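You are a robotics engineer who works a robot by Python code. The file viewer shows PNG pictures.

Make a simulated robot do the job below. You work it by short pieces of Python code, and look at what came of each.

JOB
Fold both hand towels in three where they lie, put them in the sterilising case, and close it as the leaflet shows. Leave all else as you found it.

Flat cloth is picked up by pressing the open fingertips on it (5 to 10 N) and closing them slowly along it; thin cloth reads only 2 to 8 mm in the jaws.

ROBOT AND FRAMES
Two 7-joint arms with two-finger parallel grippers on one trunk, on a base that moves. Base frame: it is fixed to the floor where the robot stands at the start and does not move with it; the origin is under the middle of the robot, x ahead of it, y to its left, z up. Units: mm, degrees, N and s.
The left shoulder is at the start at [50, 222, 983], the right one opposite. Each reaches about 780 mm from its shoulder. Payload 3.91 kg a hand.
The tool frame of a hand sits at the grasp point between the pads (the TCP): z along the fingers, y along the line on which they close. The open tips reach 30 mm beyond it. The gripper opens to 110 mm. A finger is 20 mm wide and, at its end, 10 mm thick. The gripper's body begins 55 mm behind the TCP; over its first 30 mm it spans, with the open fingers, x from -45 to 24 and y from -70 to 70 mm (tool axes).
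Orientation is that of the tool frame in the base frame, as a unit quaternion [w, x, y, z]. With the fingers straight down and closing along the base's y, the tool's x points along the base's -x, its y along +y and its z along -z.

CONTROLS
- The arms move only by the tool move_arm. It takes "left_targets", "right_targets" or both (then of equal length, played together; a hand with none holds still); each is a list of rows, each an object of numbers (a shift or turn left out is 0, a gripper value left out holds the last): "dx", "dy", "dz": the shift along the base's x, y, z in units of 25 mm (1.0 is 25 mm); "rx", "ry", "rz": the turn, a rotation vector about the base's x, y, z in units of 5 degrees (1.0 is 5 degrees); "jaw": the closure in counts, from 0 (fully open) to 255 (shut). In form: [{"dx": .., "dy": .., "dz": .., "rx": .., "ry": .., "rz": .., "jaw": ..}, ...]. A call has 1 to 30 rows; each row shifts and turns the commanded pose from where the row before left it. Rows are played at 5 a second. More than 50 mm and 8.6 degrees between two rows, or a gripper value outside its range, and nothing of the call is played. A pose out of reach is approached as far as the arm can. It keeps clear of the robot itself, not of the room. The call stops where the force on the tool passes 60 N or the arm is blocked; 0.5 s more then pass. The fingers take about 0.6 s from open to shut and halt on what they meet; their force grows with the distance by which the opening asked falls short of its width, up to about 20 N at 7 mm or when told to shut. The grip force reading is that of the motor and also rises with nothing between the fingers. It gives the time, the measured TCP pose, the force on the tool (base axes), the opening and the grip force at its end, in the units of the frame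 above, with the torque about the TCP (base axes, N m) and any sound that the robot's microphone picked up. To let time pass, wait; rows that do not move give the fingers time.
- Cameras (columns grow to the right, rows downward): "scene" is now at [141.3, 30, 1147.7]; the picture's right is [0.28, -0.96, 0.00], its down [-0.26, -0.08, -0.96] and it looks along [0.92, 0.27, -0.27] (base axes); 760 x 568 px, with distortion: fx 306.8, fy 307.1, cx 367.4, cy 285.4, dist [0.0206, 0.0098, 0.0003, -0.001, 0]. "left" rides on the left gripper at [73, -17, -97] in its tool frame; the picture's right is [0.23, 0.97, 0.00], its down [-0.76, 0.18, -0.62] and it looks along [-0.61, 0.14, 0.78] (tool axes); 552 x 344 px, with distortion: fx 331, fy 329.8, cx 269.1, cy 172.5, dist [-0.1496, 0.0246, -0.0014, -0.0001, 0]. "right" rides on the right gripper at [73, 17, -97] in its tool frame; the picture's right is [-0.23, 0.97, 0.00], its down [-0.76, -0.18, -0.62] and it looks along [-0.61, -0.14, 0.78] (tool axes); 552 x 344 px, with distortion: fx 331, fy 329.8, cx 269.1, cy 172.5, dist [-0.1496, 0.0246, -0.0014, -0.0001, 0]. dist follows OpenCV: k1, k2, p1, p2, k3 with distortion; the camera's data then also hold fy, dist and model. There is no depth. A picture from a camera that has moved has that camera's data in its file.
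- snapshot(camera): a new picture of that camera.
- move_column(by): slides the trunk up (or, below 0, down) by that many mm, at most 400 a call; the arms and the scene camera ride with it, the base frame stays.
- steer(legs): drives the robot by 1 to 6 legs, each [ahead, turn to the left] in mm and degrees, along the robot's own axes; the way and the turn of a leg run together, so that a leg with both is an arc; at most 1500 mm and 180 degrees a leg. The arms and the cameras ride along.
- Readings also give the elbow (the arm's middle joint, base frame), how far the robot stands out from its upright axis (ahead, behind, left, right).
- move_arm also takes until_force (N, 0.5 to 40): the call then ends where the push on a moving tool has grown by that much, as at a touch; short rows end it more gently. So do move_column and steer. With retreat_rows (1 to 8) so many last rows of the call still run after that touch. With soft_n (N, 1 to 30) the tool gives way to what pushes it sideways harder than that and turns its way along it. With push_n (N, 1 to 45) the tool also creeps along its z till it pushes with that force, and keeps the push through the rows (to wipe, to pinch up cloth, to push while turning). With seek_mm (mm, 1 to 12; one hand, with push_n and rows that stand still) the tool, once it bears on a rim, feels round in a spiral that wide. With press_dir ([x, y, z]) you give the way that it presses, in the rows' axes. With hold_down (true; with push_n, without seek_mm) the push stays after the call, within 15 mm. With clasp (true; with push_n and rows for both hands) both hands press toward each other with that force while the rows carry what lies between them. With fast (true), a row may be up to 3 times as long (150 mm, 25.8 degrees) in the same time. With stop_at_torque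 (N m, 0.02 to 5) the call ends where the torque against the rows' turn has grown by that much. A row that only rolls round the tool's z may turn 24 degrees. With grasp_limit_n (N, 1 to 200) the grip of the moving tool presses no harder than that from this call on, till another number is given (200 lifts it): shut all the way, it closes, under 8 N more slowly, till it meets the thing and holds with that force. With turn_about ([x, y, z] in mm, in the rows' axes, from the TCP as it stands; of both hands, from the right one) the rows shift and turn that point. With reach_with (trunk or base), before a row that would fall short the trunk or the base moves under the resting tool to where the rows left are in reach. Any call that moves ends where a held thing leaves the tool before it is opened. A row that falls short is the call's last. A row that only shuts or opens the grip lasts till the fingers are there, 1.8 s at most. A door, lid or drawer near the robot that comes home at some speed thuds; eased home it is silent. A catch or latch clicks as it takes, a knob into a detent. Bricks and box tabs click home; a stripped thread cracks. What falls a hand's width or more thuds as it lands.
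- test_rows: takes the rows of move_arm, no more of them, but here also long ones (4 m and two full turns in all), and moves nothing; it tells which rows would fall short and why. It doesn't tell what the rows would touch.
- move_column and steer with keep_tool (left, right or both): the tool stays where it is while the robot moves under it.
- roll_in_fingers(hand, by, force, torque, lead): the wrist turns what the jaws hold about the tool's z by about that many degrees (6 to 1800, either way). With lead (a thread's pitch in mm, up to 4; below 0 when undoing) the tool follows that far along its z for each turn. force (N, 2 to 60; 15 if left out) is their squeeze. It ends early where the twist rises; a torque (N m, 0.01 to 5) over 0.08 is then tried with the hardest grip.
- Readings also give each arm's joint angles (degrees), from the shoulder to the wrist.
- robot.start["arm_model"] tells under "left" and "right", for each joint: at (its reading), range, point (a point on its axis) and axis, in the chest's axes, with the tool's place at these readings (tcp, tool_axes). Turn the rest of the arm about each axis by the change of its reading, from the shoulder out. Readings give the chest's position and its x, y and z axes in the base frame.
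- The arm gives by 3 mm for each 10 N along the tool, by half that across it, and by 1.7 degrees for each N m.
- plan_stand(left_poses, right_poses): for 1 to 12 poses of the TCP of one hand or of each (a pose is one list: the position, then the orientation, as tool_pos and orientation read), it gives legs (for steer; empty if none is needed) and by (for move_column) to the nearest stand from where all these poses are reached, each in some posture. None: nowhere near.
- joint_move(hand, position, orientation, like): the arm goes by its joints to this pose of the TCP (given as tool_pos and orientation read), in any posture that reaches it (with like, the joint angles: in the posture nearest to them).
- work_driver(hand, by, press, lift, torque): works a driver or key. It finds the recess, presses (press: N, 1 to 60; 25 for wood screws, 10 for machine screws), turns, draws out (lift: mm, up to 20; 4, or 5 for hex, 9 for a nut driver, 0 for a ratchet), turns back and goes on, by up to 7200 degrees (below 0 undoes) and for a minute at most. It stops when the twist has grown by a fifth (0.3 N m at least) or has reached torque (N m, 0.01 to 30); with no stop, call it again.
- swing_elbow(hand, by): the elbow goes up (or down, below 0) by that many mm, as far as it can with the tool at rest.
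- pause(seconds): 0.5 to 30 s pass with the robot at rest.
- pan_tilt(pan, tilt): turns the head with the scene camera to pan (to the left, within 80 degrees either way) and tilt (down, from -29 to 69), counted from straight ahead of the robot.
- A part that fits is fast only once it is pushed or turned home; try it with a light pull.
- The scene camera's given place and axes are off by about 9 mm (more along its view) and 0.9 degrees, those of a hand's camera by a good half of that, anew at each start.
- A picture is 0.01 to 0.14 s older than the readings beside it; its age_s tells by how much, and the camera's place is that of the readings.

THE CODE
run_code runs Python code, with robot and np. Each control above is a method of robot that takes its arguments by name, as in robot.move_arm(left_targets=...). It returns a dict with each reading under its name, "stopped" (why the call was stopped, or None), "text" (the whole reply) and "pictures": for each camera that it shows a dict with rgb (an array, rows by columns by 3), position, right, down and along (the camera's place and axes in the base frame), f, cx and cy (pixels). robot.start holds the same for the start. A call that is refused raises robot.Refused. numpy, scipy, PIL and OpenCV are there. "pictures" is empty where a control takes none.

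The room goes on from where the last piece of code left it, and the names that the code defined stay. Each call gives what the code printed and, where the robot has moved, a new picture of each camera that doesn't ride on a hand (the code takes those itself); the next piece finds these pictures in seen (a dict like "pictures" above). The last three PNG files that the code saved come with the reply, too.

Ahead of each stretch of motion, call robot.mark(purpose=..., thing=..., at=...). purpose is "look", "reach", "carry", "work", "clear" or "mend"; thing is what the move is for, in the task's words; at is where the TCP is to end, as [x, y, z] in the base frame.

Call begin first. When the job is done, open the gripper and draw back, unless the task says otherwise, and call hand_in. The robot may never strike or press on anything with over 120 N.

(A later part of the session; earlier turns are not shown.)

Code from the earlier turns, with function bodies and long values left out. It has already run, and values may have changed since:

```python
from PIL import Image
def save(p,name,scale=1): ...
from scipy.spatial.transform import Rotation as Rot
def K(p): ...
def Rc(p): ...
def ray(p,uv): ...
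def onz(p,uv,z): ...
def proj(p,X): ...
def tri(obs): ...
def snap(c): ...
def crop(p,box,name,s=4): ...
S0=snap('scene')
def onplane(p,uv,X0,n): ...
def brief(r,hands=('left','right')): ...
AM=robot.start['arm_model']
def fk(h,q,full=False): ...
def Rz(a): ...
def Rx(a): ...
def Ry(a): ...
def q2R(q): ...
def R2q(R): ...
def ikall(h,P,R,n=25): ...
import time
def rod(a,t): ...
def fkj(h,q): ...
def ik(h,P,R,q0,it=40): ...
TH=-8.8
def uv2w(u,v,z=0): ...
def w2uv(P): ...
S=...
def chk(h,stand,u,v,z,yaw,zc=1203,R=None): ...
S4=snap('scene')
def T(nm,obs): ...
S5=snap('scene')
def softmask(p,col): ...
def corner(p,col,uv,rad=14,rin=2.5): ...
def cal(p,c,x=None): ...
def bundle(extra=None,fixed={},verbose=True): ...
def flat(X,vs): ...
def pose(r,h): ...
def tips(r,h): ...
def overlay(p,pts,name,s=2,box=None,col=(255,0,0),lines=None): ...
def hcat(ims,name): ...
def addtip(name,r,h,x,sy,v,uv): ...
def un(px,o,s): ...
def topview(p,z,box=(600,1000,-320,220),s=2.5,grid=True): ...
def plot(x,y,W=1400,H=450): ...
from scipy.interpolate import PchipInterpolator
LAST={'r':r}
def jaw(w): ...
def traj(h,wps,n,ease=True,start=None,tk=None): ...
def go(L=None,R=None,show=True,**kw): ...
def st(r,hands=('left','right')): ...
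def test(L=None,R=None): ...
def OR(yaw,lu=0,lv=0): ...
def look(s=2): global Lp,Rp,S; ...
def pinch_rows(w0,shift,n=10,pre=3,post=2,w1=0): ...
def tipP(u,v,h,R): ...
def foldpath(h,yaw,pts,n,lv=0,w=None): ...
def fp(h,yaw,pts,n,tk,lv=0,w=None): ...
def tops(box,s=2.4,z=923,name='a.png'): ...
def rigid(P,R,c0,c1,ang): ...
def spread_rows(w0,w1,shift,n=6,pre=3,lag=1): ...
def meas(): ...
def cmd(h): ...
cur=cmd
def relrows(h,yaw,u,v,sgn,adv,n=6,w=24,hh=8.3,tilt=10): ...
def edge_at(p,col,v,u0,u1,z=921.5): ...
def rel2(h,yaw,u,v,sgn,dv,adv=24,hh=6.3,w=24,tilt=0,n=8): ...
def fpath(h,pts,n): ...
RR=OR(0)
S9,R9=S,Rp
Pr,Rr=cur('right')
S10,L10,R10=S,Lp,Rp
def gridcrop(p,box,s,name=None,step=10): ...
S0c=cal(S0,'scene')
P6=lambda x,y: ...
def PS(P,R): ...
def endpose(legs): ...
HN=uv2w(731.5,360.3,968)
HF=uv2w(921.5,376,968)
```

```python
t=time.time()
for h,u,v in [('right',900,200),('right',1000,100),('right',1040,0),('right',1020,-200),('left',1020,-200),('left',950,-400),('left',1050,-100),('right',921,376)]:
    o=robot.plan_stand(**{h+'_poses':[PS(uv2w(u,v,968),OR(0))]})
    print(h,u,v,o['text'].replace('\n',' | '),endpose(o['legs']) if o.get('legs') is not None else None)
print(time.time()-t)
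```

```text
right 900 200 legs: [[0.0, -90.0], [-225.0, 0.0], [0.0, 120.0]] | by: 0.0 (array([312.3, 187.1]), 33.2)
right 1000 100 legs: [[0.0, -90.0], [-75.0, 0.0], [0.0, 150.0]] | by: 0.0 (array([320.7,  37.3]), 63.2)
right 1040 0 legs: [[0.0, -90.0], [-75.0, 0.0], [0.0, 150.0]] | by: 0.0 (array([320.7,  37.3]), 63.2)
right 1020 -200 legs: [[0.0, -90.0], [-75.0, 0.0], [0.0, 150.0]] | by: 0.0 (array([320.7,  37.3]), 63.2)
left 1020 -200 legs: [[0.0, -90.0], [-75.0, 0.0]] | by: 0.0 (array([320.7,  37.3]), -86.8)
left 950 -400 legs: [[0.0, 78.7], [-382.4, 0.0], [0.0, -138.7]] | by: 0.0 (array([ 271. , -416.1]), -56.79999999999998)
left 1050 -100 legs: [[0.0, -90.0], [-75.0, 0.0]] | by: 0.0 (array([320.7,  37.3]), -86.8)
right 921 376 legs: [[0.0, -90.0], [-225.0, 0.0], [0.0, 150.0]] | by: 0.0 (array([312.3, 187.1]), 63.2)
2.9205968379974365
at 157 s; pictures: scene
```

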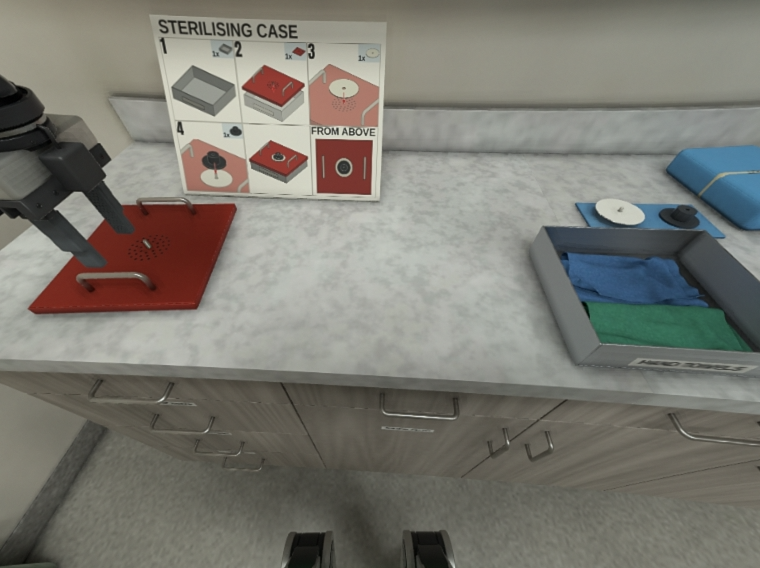

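```python
robot.mark(purpose='reach',thing='lid of the sterilising case',at=HN.tolist())
r=robot.steer(legs=[[0,53.0]]);LAST['r']=r;st(r);b=r['robot x, y, heading'];print(w2uv([b[0],b[1],0]),b[2]-TH)
look();S11,L11,R11=S,Lp,Rp
```

```text
t 159.5 stopped: None chest [317.6, -89.9, 1203.3]
  left uv [ 288.7  473.3 1069.6] zax [-0.001, 0.002, -1.0] yaw_y 53.0 Fuv [ 0.5 -0.7 -0.7] T [-0.03, -0.02, -0.01] w 49.6 g 0.1 q [94, 68, -85, 109, 95, -98, -52]
  right uv [ 834.6   17.5 1151.7] zax [-0.003, -0.002, -1.0] yaw_y 142.8 Fuv [ 0.1 -0.3 -0.1] T [-0.02, -0.02, 0.0] w 50.1 g 0.1 q [103, 84, -76, 113, 103, -114, 36]
  > stops so far: 1
[324.9 -42.5   0. ] 56.400000000000006
at 159 s; pictures: scene, left.png, right.png
```

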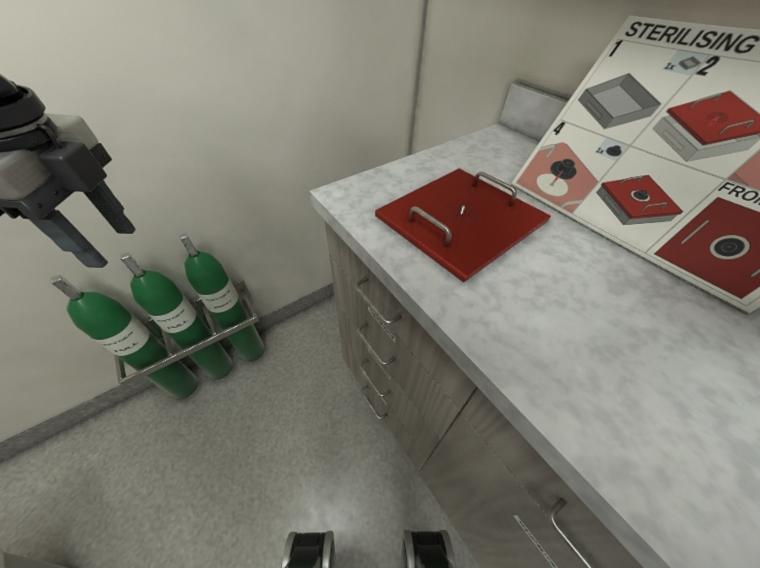

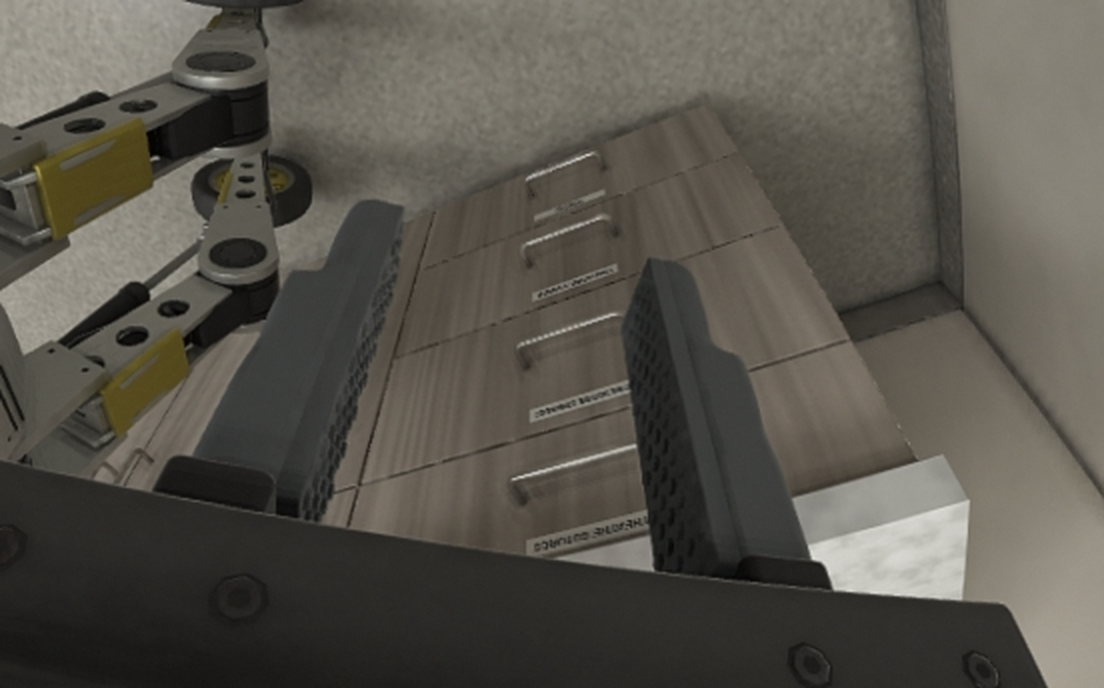

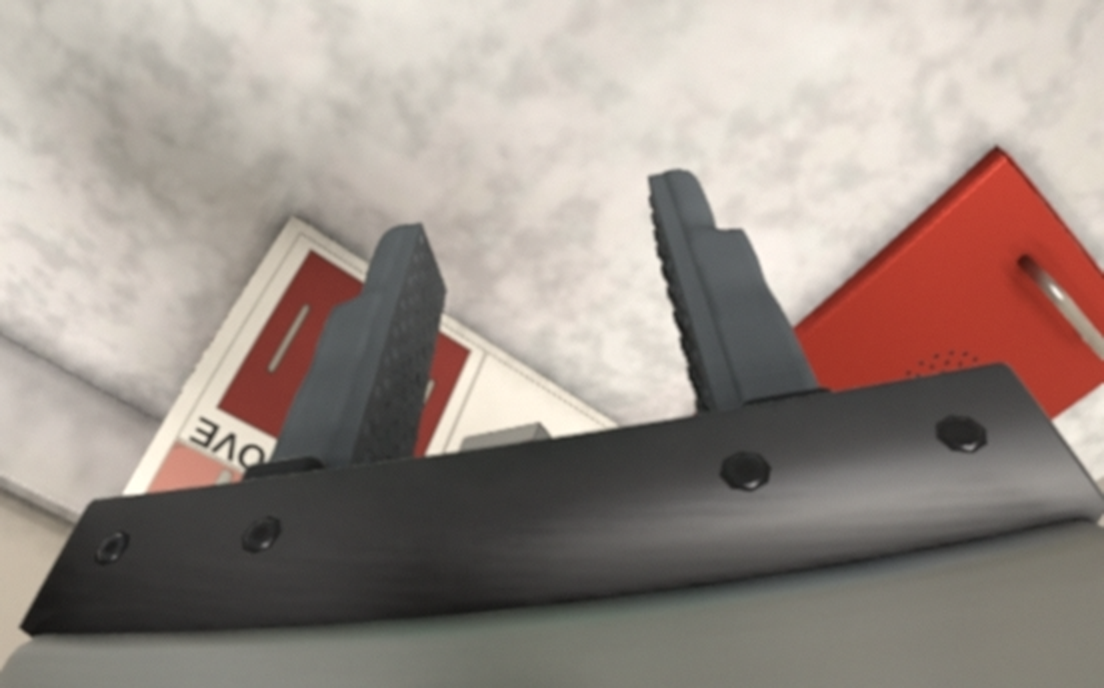

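```python
look()
save(S,'scene.png') if 'save' in globals() else None
print(LAST['r']['text'])
```

```text
clock: 159.5
left_tool_pos: [357.7, 423.6, 1069.6]
left_orientation: [-0.001, 0.389, 0.921, 0.001]
left_force: [0.4, -0.8, -0.7]
left_wrist_torque: [-0.03, -0.02, -0.01]
left_grip_width: 49.6
left_grip_force: 0.1
left_joint angles: [94.5, 67.5, -84.6, 108.6, 94.7, -98.5, -51.8]
left_elbow: [80.6, 373.6, 1216.7]
right_tool_pos: [827.5, -110.4, 1151.7]
right_orientation: [-0.002, -0.375, 0.927, 0.0]
right_force: [0.1, -0.3, -0.1]
right_wrist_torque: [-0.02, -0.02, 0.0]
right_grip_width: 50.1
right_grip_force: 0.1
right_joint angles: [102.7, 83.5, -75.6, 113.4, 103.0, -114.2, 36.5]
right_elbow: [764.7, -364.9, 1220.7]
trunk travel left (down, up): [-446.0, 37.0]
robot x, y, heading: [314.6, -91.7, 47.6]
stands out: [465.0, 293.0, 553.0, 577.0]
chest position: [317.6, -89.9, 1203.3]
chest axes: [[0.6743, 0.7384, 0.0001], [-0.7384, 0.6743, 0.0002], [0.0001, -0.0002, 1.0]]
head pan, tilt: [-0.1, 50.0]
stops so far: 1
at 159 s; pictures: left.png, right.png, scene.png
```

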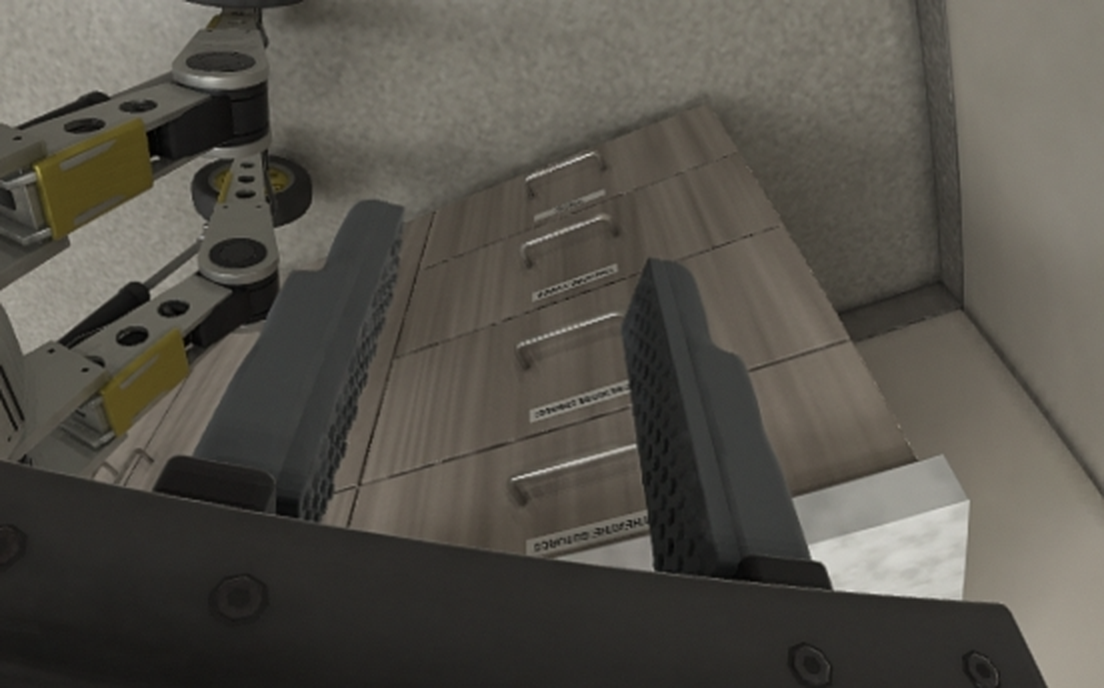

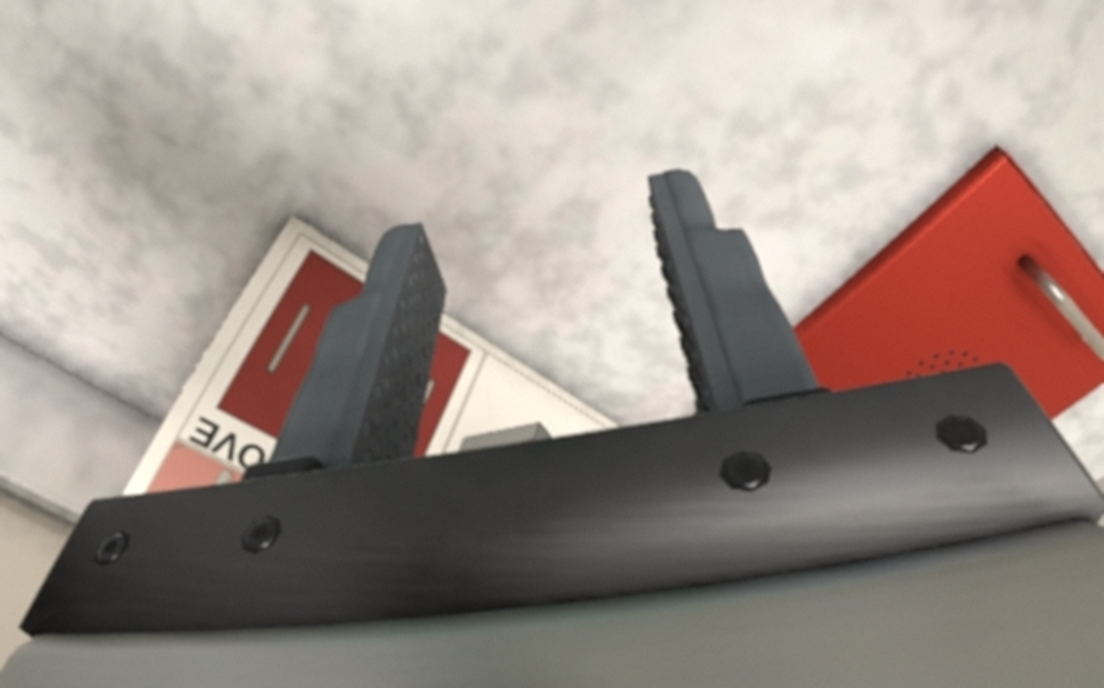

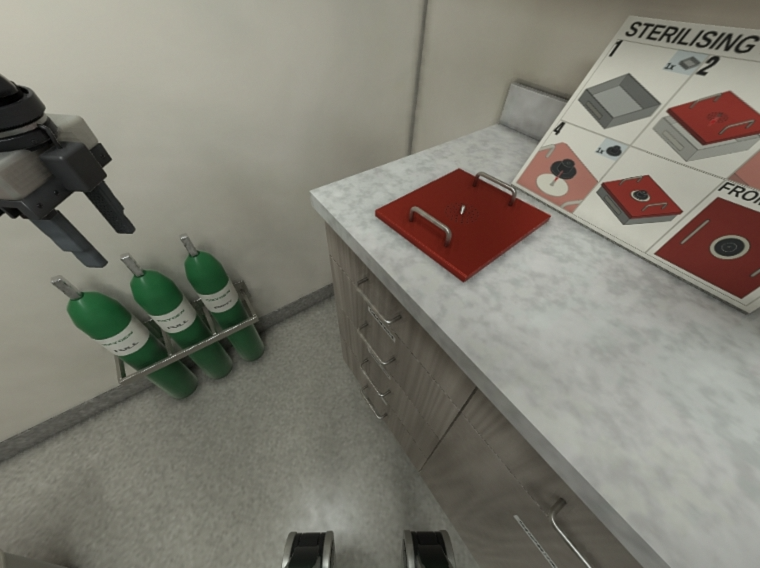

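```python
print(w2uv(HN),w2uv(HF))
BN=uv2w(731.5,360.3,966);BF=uv2w(921.5,376,966)
RL=OR(-85.3,-11,-4.5);RR=OR(94.7,-11,-14)
PL=BN-14*RL[:,2];PR=BF-14*RR[:,2]
print(w2uv(PL),w2uv(PR))
r=LAST['r']
def chestpose(r): return np.array(r['chest position']),np.array(r['chest axes']).T
def toch(P,R,r=None,c=None):
    C,A=c or chestpose(r or LAST['r']);return A.T@(P-C),A.T@R
def follow(h,rows,q0=None,start=None,c=None,pr=True):
    P,R=start or cur(h);q=np.array(q0 if q0 is not None else LAST['r'][h+'_joint angles']);out=[]
    for x in rows:
        P=P+25*np.array([x.get(k,0) for k in('dx','dy','dz')]);R=Rot.from_rotvec(np.radians(5)*np.array([x.get(k,0) for k in('rx','ry','rz')])).as_matrix()@R
        q,e,ea,ps=ik(h,*toch(P,R,c=c),q);out.append((q,e,ea))
    if pr: print(h,'q end',np.round(q).astype(int).tolist(),'max err',round(max(o[1] for o in out),1),round(max(o[2] for o in out),1))
    return q,(P,R)
hl=PL-75*RL[:,2];hr=PR-75*RR[:,2]
print(w2uv(hl),w2uv(hr))
L=traj('left',[(uv2w(560,400,1085),OR(-70,-7,-3),45),(hl,RL,44)],16)
R_=traj('right',[(uv2w(880,220,1110),OR(80,-7,-9),45),(hr,RR,44)],16)
ql,el=follow('left',L);qr,er=follow('right',R_)
test(L,R_)
L2=traj('left',[(PL,RL)],5,start=el);R2=traj('right',[(PR,RR)],5,start=er)
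follow('left',L2,ql,el);follow('right',R2,qr,er)
test(L+L2,R_+R2)
print(AM['left']['range'],AM['right']['range'])
overlay(S,[BN,BF],'a.png',4,(360,150,570,290))
```

```text
[731.5 360.3 968. ] [921.5 376.  968. ]
[728.8 359.2 979.7] [918.9 372.6 979.3]
[ 714.6  353.3 1053.1] [ 905.   354.5 1050.8]
left q end [93, -10, -87, 47, 86, -83, -83] max err 0.1 0.0
right q end [91, 30, -85, 53, 79, -79, -16] max err 1.1 0.3
every row is in reach
left q end [86, -15, -90, 37, 83, -76, -88] max err 0.0 0.0
right q end [84, 23, -85, 38, 79, -71, -23] max err 0.1 0.0
every row is in reach
[[-66.0, 170.0], [-23.0, 147.0], [-147.0, 147.0], [2.0, 144.0], [-164.0, 164.0], [-115.0, 115.0], [-172.0, 172.0]] [[-66.0, 170.0], [-23.0, 147.0], [-147.0, 147.0], [2.0, 144.0], [-164.0, 164.0], [-115.0, 115.0], [-172.0, 172.0]]
at 159 s; pictures: scene, a.png
```

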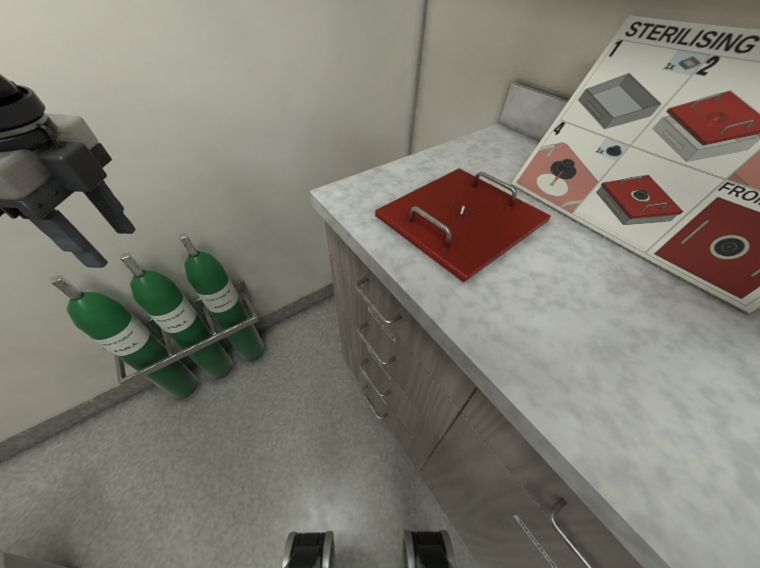

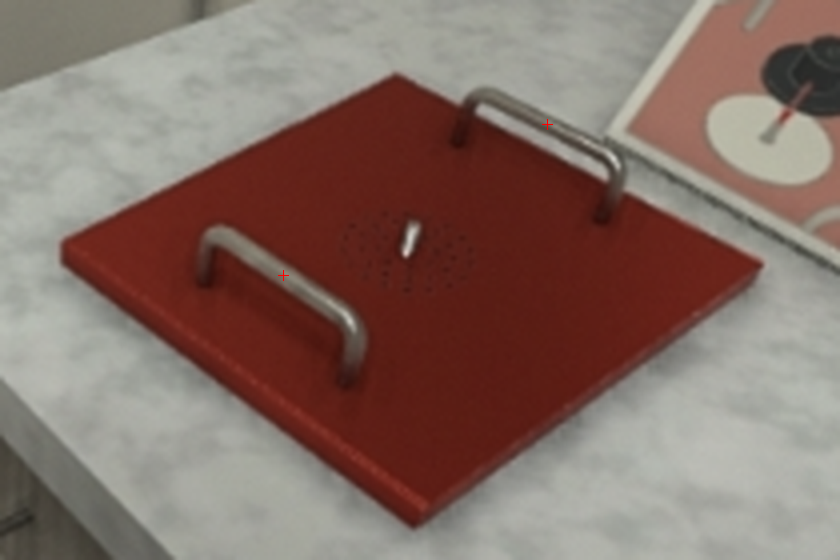

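```python
robot.mark(purpose='reach',thing='lid of the sterilising case',at=[float(x) for x in PL])
go(L,R_)
look();S12,L12,R12=S,Lp,Rp
ax=Rz(TH+4.7)@np.array([0,1.,0])
bars=[np.array([B-45*ax,B+45*ax]) for B in (BN,BF)]
overlay(Lp,[BN,BF],'left.png',2,lines=bars);overlay(Rp,[BN,BF],'right.png',2,lines=bars)
```

```text
t 163.2 stopped: None chest [315.7, -89.5, 1203.5]
  left uv [ 714.9  354.8 1053.9] zax [0.188, 0.082, -0.979] yaw_y 4.7 Fuv [-0.1  0.2 -0.6] T [0.01, 0.01, -0.02] w 44.4 g 0.0 q [92, -11, -86, 46, 84, -84, -84]
  right uv [ 903.7  354.8 1049.7] zax [0.186, 0.244, -0.952] yaw_y -175.6 Fuv [-0.4  0.1 -0.3] T [-0.01, 0.01, -0.02] w 44.5 g 0.1 q [90, 30, -84, 53, 78, -79, -16]
  > left joints allow a turn about the tool's z of: [80.0, -260.0]
  > right joints allow a turn about the tool's z of: [190.0, -150.0]
  > stops so far: 1
at 163 s; pictures: scene, left.png, right.png
```

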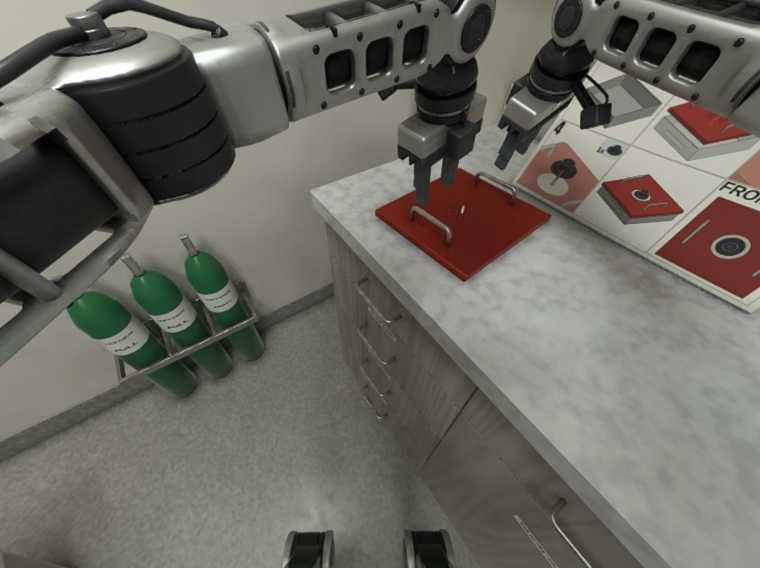

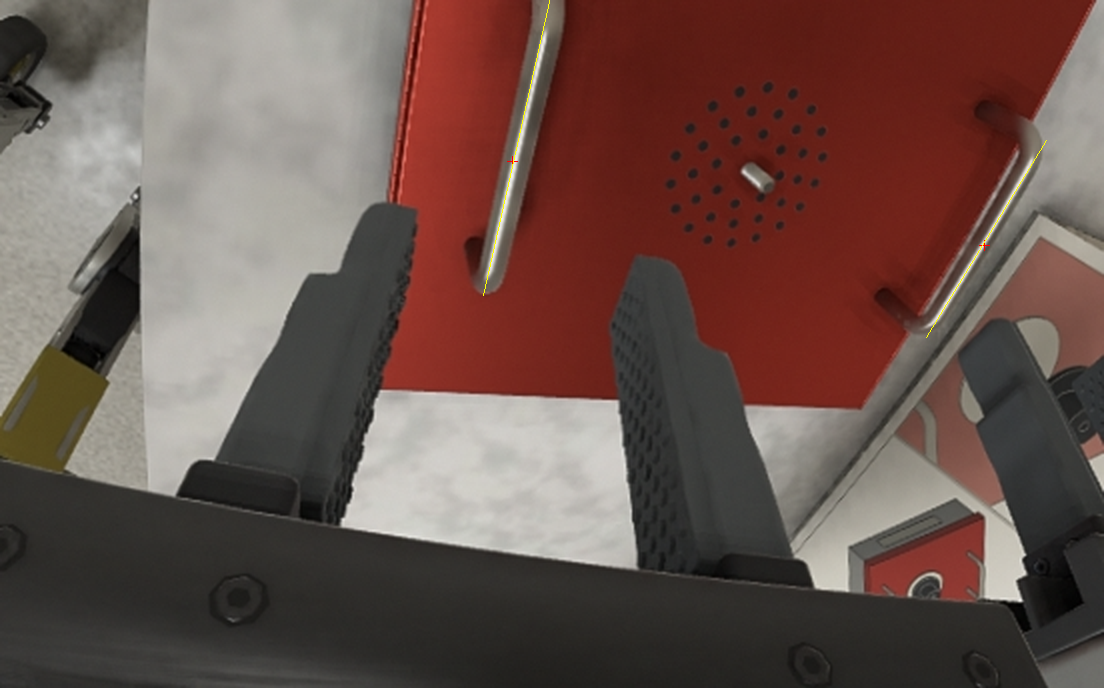

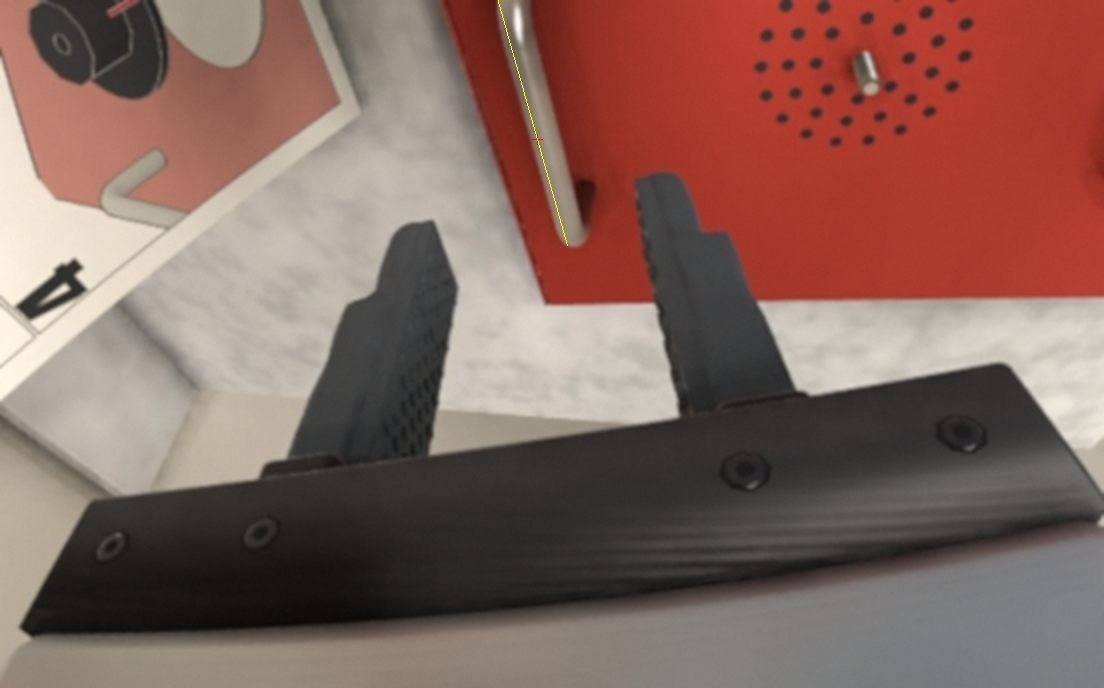

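```python
def h2(x,y): return ((x+.5)/2-.5,(y+.5)/2-.5)
PIN0=T('pin top',[(L12,h2(768,186)),(R12,h2(871,87))])
T('far post +v',[(L12,h2(985,110)),(R12,h2(584,189))])
for z in (935,):
    print('L corner far right',w2uv(onz(L12,[h2(862,408)],z)[0]),'edge pts',[w2uv(onz(L12,[h2(*p)],z)[0]) for p in[(385,389),(610,399),(750,405)]])
    print('R corner far left',w2uv(onz(R12,[h2(546,303)],z)[0]),[w2uv(onz(R12,[h2(*p)],z)[0]) for p in[(645,302),(780,300),(1090,296)]])
    print('R far edge',[w2uv(onz(R12,[h2(*p)],z)[0]) for p in[(441,2),(500,172)]])
    print('L near edge',[w2uv(onz(L12,[h2(*p)],z)[0]) for p in[(423,2),(399,195)]])
a=topview(L12,935,(680,980,230,510),2.5);b=topview(R12,935,(680,980,230,510),2.5)
hcat([a,b],'a.png')
```

```text
pin top [871.7 238.  950.7] uv [825.1 368.6 950.7] [array([-0.2,  0.1]), array([-0.2,  0.2])]
far post +v [968.8 275.6 936.4] uv [915.2 420.6 936.4] [array([ 0.4, -0.1]), array([ 0.2, -0.4])]
L corner far right [959.3 266.9 935. ] edge pts [array([717. , 245.8, 935. ]), array([814.7, 254.4, 935. ]), array([888.4, 260.3, 935. ])]
R corner far left [940.1 491.1 935. ] [array([894.1, 487.8, 935. ]), array([835.6, 482.9, 935. ]), array([706.9, 471.3, 935. ])]
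R far edge [array([952.8, 345.5, 935. ]), array([947.1, 413.6, 935. ])]
L near edge [array([700.4, 390.8, 935. ]), array([706.4, 329.8, 935. ])]
at 163 s; pictures: a.png
```

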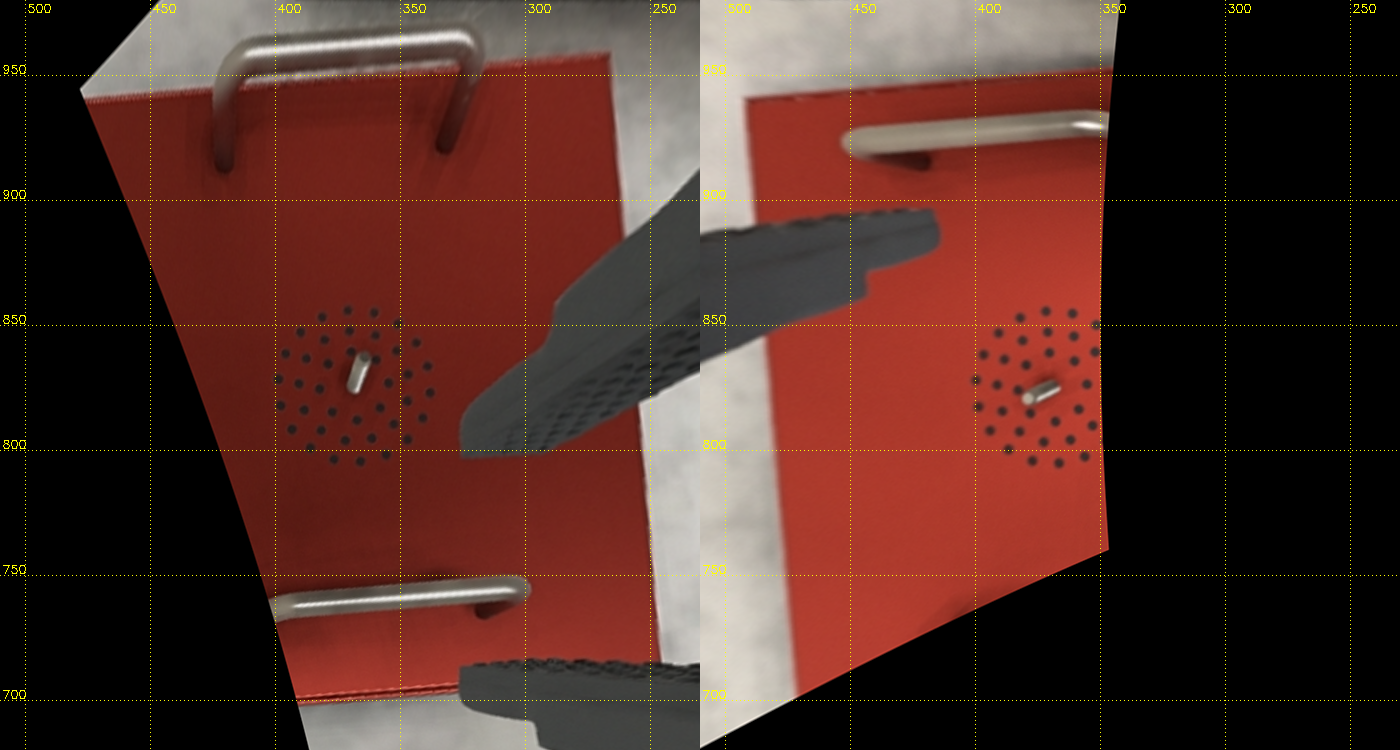

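```python
BN=uv2w(731.4,360.6,966);BF=uv2w(919.2,376.6,966)
RL=OR(-85.1,-11,-4.5);RR=OR(94.9,-11,-14)
PL=BN-14*RL[:,2];PR=BF-14*RR[:,2]
robot.mark(purpose='reach',thing='lid of the sterilising case',at=[float(x) for x in PL])
L2=traj('left',[(PL-20*RL[:,2],RL,40),(PL,RL,30)],6);R2=traj('right',[(PR-20*RR[:,2],RR,40),(PR,RR,30)],6)
go(L2,R2)
go([dict(jaw=jaw(14)),dict(jaw=255),dict()],[dict(jaw=jaw(14)),dict(jaw=255),dict()],grasp_limit_n=200)
look();S13,L13,R13=S,Lp,Rp
```

```text
t 164.9 stopped: None chest [315.7, -89.6, 1203.9]
  left uv [726.5 359.3 979.1] zax [0.192, 0.075, -0.979] yaw_y 5.0 Fuv [ 0.7 -0.3 -1.1] T [-0.01, 0.02, 0.02] w 30.7 g 0.1 q [85, -15, -90, 37, 83, -76, -88]
  right uv [917.6 373.5 980.1] zax [0.185, 0.239, -0.953] yaw_y -175.0 Fuv [-0.   0.7  0.1] T [-0.01, 0.03, 0.02] w 30.2 g 0.1 q [84, 22, -84, 38, 77, -71, -23]
  > left joints allow a turn about the tool's z of: [80.0, -260.0]
  > right joints allow a turn about the tool's z of: [200.0, -150.0]
  > stops so far: 1
t 166.0 stopped: None chest [315.8, -89.5, 1203.9]
  left uv [726.7 359.2 978.9] zax [0.192, 0.075, -0.979] yaw_y 5.0 Fuv [ 1.1 -0.6 -1.3] T [0.05, 0.01, 0.01] w 7.8 g 20.4 q [85, -15, -90, 37, 83, -76, -88]
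  right uv [917.  373.9 980. ] zax [0.185, 0.239, -0.953] yaw_y -175.0 Fuv [-1.8 -0.2 -0.1] T [0.0, 0.05, 0.0] w 7.9 g 20.3 q [84, 22, -84, 38, 77, -71, -23]
  > left_mean force: [0.64, -0.06, 0.11]
  > right_mean force: [-0.69, -0.03, -0.29]
  > left joints allow a turn about the tool's z of: [80.0, -260.0]
  > right joints allow a turn about the tool's z of: [200.0, -150.0]
  > stops so far: 1
at 166 s; pictures: scene, left.png, right.png
```

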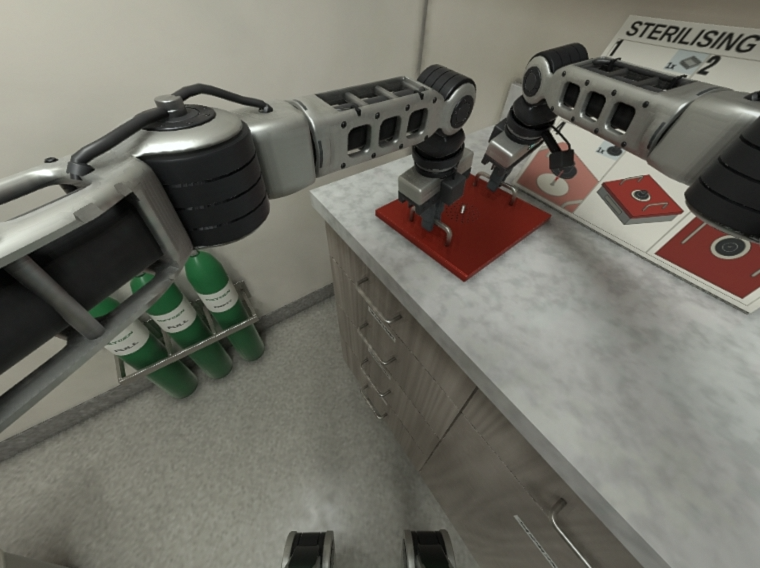

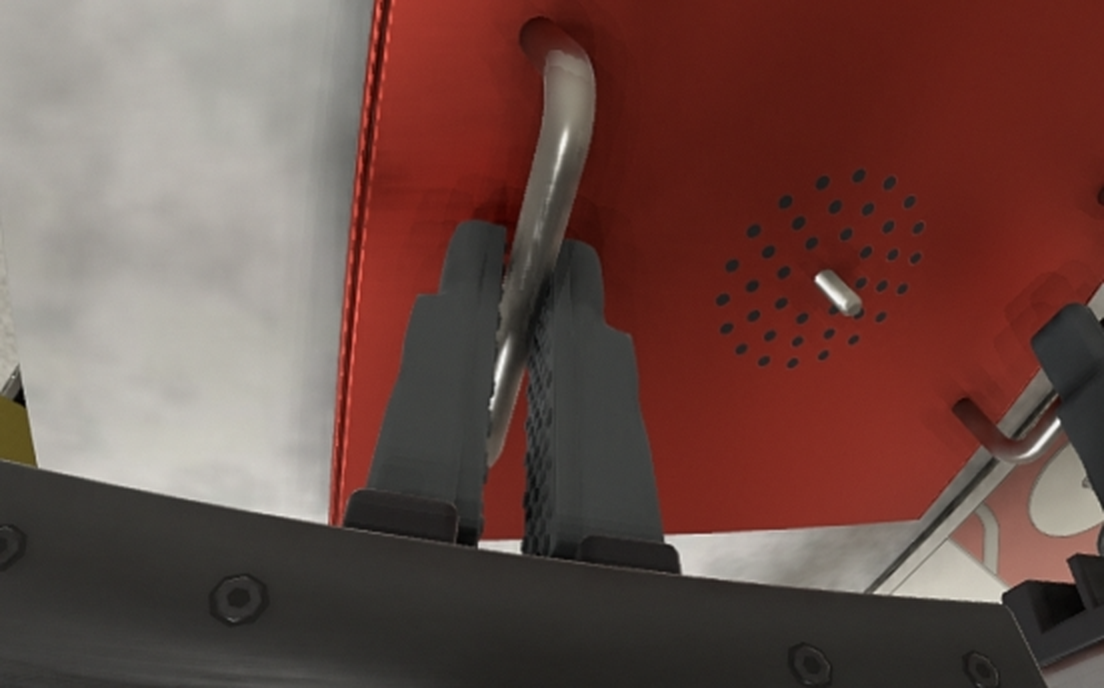

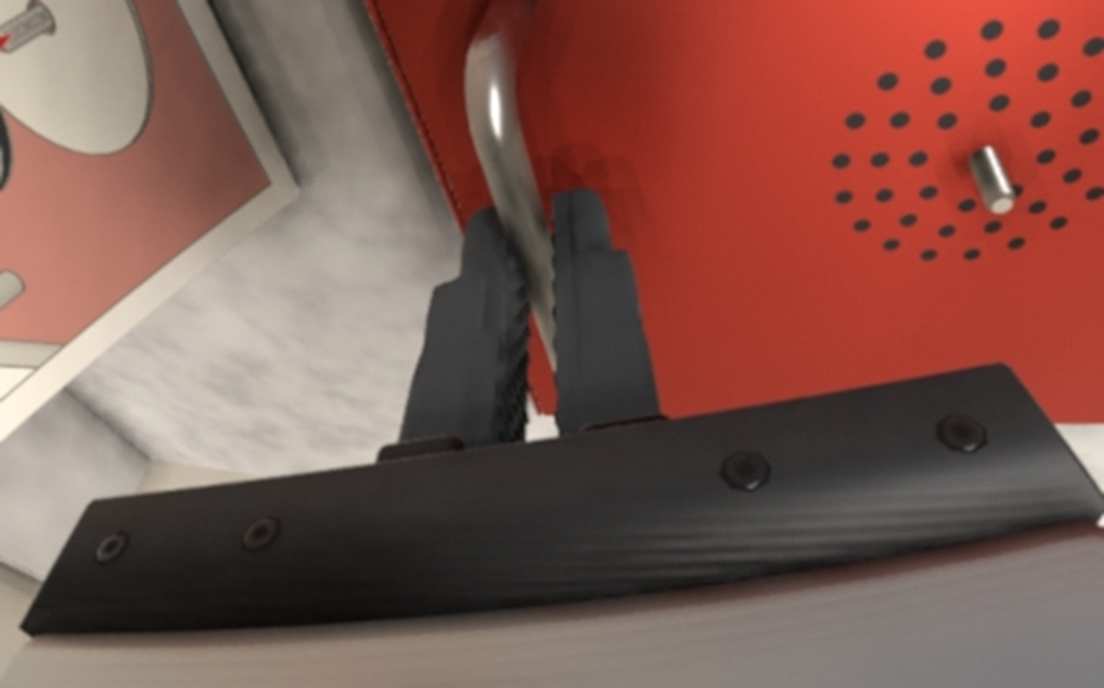

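```python
C0=uv2w(825.1,368.6,935);A0=Rz(TH+4.9)
REL={}
for h in('left','right'):
    P,R=pose(LAST['r'],h);REL[h]=(A0.T@(P-C0),A0.T@R)
def lidnow(r=None):
    """lid frame from the two hands"""
    r=r or LAST['r'];pl,Rl=pose(r,'left');pr,Rr=pose(r,'right')
    bl=pl+14*Rl[:,2];br=pr+14*Rr[:,2]
    bl0=REL['left'][0]+14*REL['left'][1][:,2];br0=REL['right'][0]+14*REL['right'][1][:,2]
    yaw=np.degrees(np.arctan2(*(br-bl)[[1,0]])-np.arctan2(*(br0-bl0)[[1,0]]))
    A=Rz(yaw);C=(bl+br)/2-A@((bl0+br0)/2)
    return C,yaw-TH
def lidrows(wps,n,ease=True,start=None,tk=None):
    """wps: (centre, yaw in uv); rows for both hands as one rigid body"""
    C,y=start or lidnow();Cs=[C]+[np.array(w[0],float) for w in wps];ys=[y]+[w[1] for w in wps]
    if tk is None:
        d=[max(np.linalg.norm(Cs[i+1]-Cs[i]),4*abs(ys[i+1]-ys[i]),1e-3) for i in range(len(wps))];t=np.r_[0,np.cumsum(d)]/np.sum(d)
    else: t=np.r_[0,tk]
    s=np.arange(n+1)/n
    if ease: s=0.35*s+0.65*(3*s**2-2*s**3)
    s=np.clip(s,0,1);Cp=PchipInterpolator(t,np.array(Cs))(s);yp=PchipInterpolator(t,np.array(ys))(s);out=[]
    for h in('left','right'):
        P=np.array([Cp[i]+Rz(TH+yp[i])@REL[h][0] for i in range(n+1)]);rows=[]
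        for i in range(n):
            d=(P[i+1]-P[i])/25;rows.append(dict(dx=round(float(d[0]),5),dy=round(float(d[1]),5),dz=round(float(d[2]),5),rz=round(float(yp[i+1]-yp[i])/5,5)))
        out.append(rows)
    return out
print(w2uv(lidnow()[0]),lidnow()[1])
B=np.array([324.9,-42.5]);d=np.array([500.2,411.1])/647.5
Cc=uv2w(*(B+490*d),1030)
L,R_=lidrows([(C0+[0,0,35]-8*uv2w(*d,0),4.9),(Cc,0.0)],12)
ql,el=follow('left',L);qr,er=follow('right',R_);test(L,R_)
# after the turn
def chest_at(u,v,head,z=1203.9):
    A=Rz(TH+head);return uv2w(u,v,z)+A@np.array([2.5,0,0]),A
for head in(-30,-36,-42):
    c=chest_at(324.9,-42.5,head);dh=head-56.4
    Cs=uv2w(324.9,-42.5,0)+Rz(dh)@(Cc-uv2w(324.9,-42.5,0));ys=0+dh
    La,Ra=lidrows([(uv2w(749,-422,1015),-90.6),(uv2w(749,-422,983),-90.6)],12,start=(Cs,ys))
    print(head,w2uv(Cs),ys)
    for h,rows,q in(('left',La,ql),('right',Ra,qr)):
        follow(h,rows,q,(Cs+Rz(TH+ys)@REL[h][0],Rz(TH+ys)@REL[h][1]),c)
```

```text
[825.1 368.6 935. ] 4.900000000000004
left q end [95, 9, -85, 95, 87, -87, -59] max err 0.0 0.0
right q end [92, 47, -83, 99, 77, -90, 16] max err 0.0 0.0
every row is in reach
-30 [ 659.2 -400.7 1030. ] -86.4
left q end [90, 10, -88, 77, 84, -81, -83] max err 0.1 0.0
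right q end [88, 32, -85, 74, 73, -83, 11] max err 0.1 0.0
-36 [ 619.9 -433.7 1030. ] -92.4
left q end [89, 19, -88, 85, 84, -82, -78] max err 0.1 0.0
right q end [88, 21, -86, 64, 73, -82, 7] max err 0.1 0.0
-42 [ 577.4 -462.4 1030. ] -98.4
left q end [89, 28, -87, 92, 83, -82, -74] max err 0.1 0.0
right q end [89, 10, -86, 54, 74, -80, 2] max err 0.0 0.0
at 166 s; pictures: scene
```

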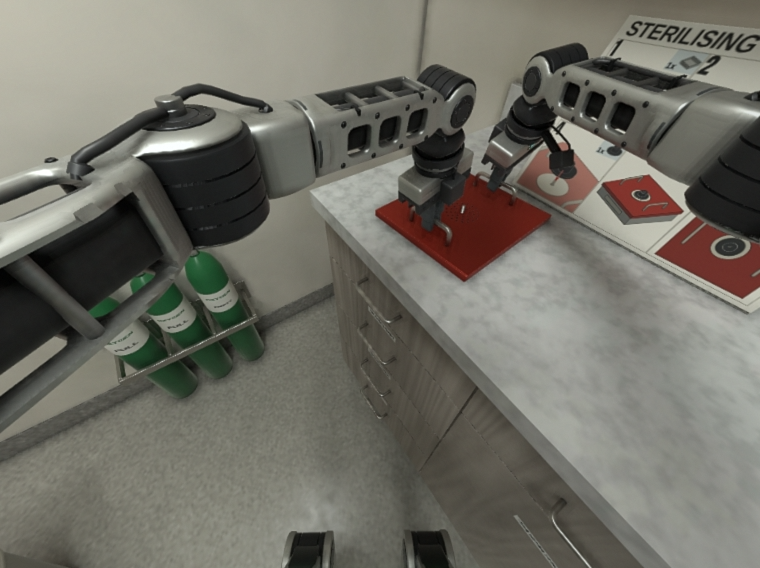

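```python
robot.mark(purpose='carry',thing='lid of the sterilising case',at=[float(x) for x in uv2w(749,-327,1028)])
go(L,R_)
look();S14,L14,R14=S,Lp,Rp
print(w2uv(lidnow()[0]),lidnow()[1])
def lidpts(C,y,z=0,a=125,b=113):
    A=Rz(TH+y);return np.array([C+A@np.array([sx*a,sy*b,z]) for sx,sy in((1,1),(1,-1),(-1,-1),(-1,1),(1,1))])
def dens(P,n=12): return np.concatenate([np.linspace(P[i],P[i+1],n) for i in range(len(P)-1)])
C,y=lidnow()
overlay(Lp,[C+[0,0,15.7]],'left.png',2,lines=[dens(lidpts(C,y))]);overlay(Rp,[C+[0,0,15.7]],'right.png',2,lines=[dens(lidpts(C,y))])
overlay(S,[C+[0,0,15.7]],'a.png',3,(330,150,650,390),lines=[dens(lidpts(C,y))])
print(LAST['r']['stands out'])
```

```text
t 167.9 stopped: stopped in row 8 (left hand): the held thing left the tool; the commanded pose is now the measured one chest [317.9, -88.4, 1205.0]
  left uv [ 695.   333.7 1049.3] zax [0.194, 0.07, -0.978] yaw_y 4.5 Fuv [-0.4  0.4 -0.2] T [0.0, 0.0, 0.0] w 0.0 g 13.7 q [92, -5, -86, 60, 84, -84, -76]
  right uv [ 883.7  345.  1050. ] zax [0.191, 0.235, -0.953] yaw_y -176.1 Fuv [ 0.5  0.2 -2.4] T [-0.19, -0.01, -0.02] w 7.9 g 19.9 q [90, 33, -84, 62, 77, -81, -9]
  > left joints allow a turn about the tool's z of: [90.0, -250.0]
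  > right joints allow a turn about the tool's z of: [180.0, -160.0]
  > stops so far: 1
  > stopped in row 8 (left hand): the held thing left the tool; the commanded pose is now the measured one
[ 792.7  341.3 1005.2] 3.9230937245932456
[664.0, 293.0, 293.0, 431.0]
at 168 s; pictures: scene, left.png, right.png, a.png
```

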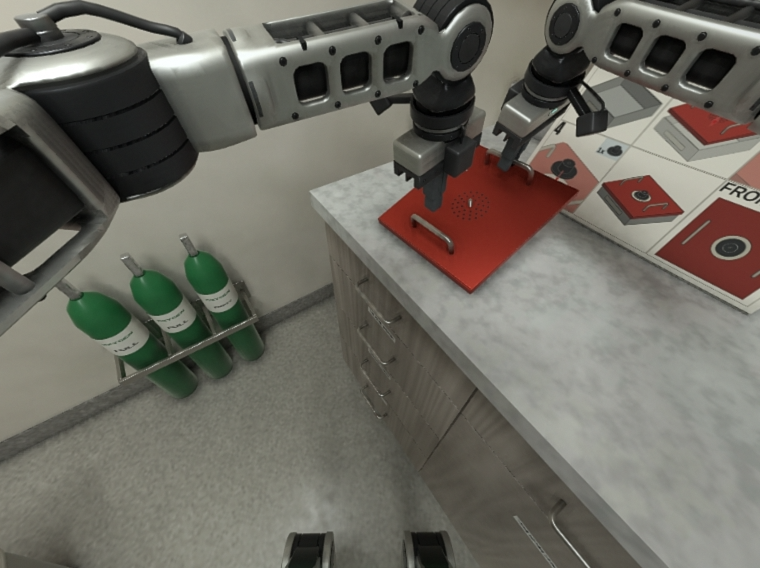

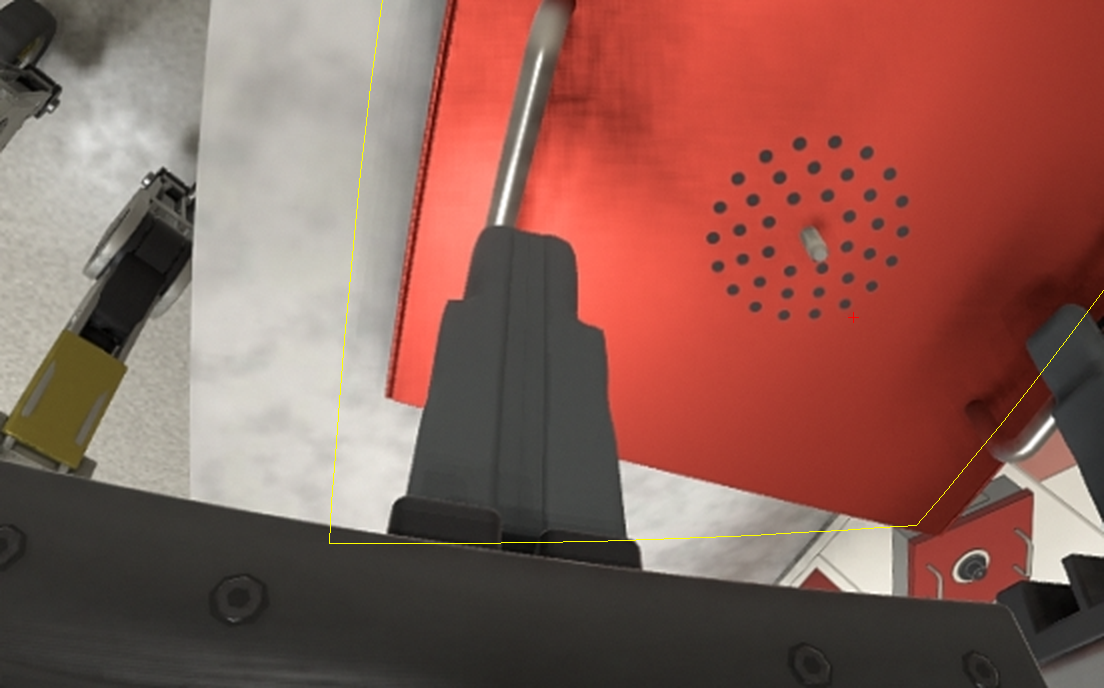

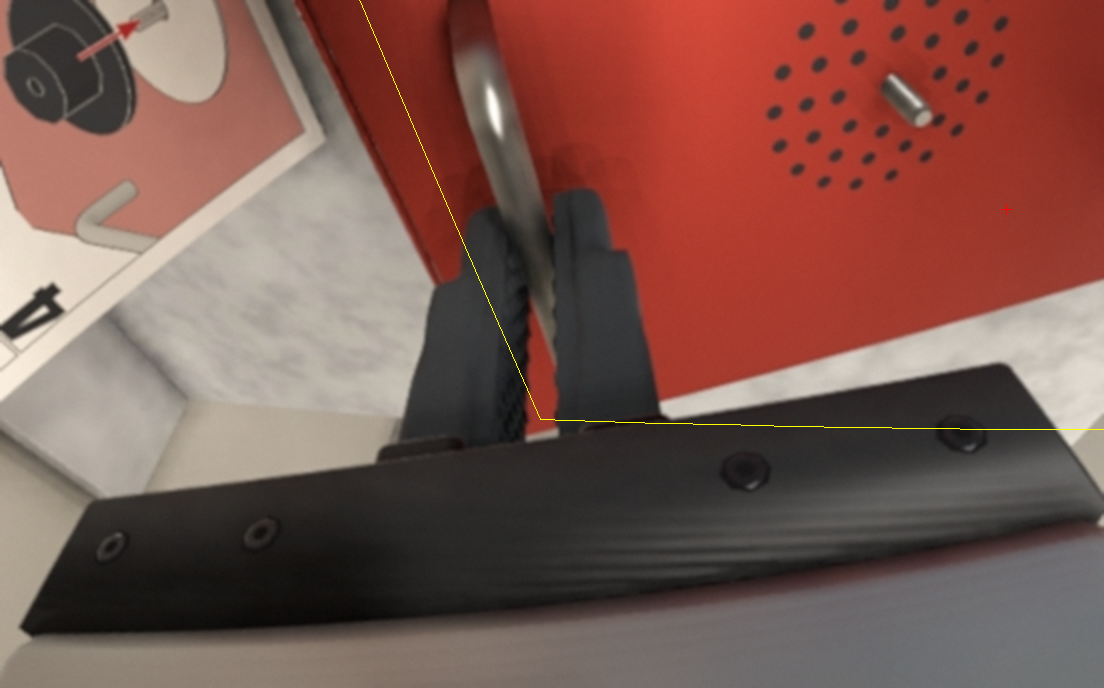

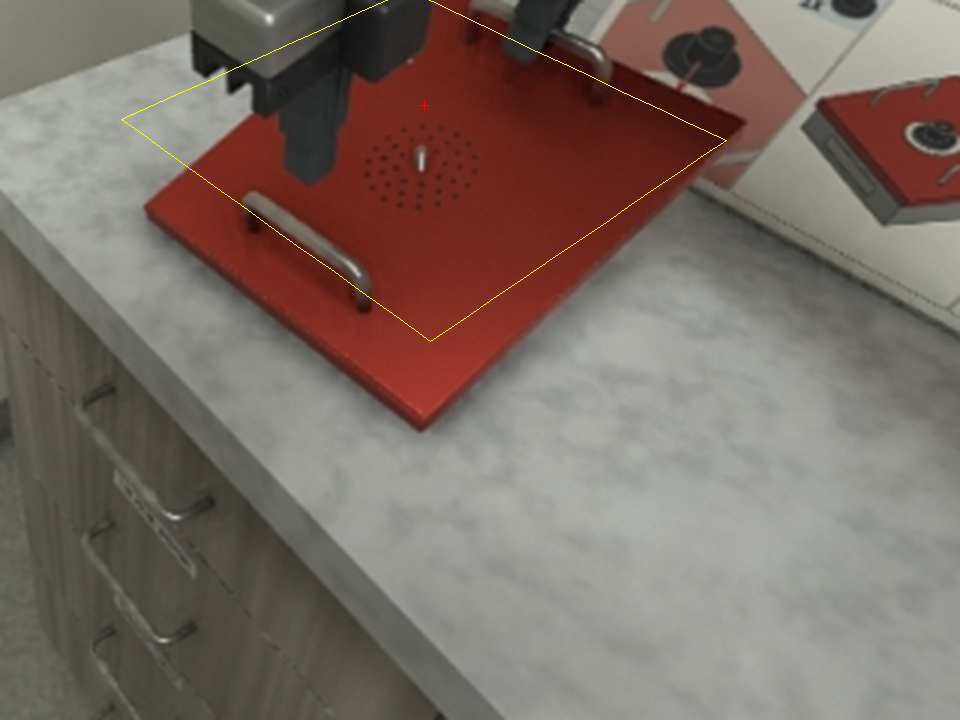

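```python
print(LAST['r']['text'][-700:])
def toolpts(p_r,h,pts):
    P,R=p_r;return np.array([P+R@np.array(x,float) for x in pts])
pl13=(C0+A0@REL['left'][0],A0@REL['left'][1]);pr13=(C0+A0@REL['right'][0],A0@REL['right'][1])
ims=[]
for pic,pr_,Bm in((L13,pl13,BN),(R13,pr13,BF)):
    ax=Rz(TH+4.9)@np.array([0,1.,0])
    fing=[toolpts(pr_,0,[(10,s*4,-20),(10,s*4,30),(-10,s*4,30),(-10,s*4,-20)]) for s in(1,-1)]
    ims.append(overlay(pic,np.r_[[Bm,Bm+10*ax,Bm-10*ax],toolpts(pr_,0,[(10,0,0)])],None,4,(190,0,360,240),lines=fing+[np.array([Bm-40*ax,Bm+40*ax])]))
hcat(ims,'a.png')
```

```text
-0.19, -0.01, -0.02]
right_grip_width: 7.9
right_grip_force: 19.9
right_joint angles: [90.2, 32.9, -84.5, 62.3, 77.3, -80.6, -9.1]
right_elbow: [797.6, -107.1, 1208.0]
left joints allow a turn about the tool's z of: [90.0, -250.0]
right joints allow a turn about the tool's z of: [180.0, -160.0]
trunk travel left (down, up): [-445.0, 37.0]
robot x, y, heading: [314.8, -91.6, 47.6]
stands out: [664.0, 293.0, 293.0, 431.0]
chest position: [317.9, -88.4, 1205.0]
chest axes: [[0.6741, 0.7386, -0.0013], [-0.7386, 0.6741, 0.0004], [0.0012, 0.0007, 1.0]]
head pan, tilt: [-0.1, 50.0]
stops so far: 1
stopped in row 8 (left hand): the held thing left the tool; the commanded pose is now the measured one
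at 168 s; pictures: a.png
```

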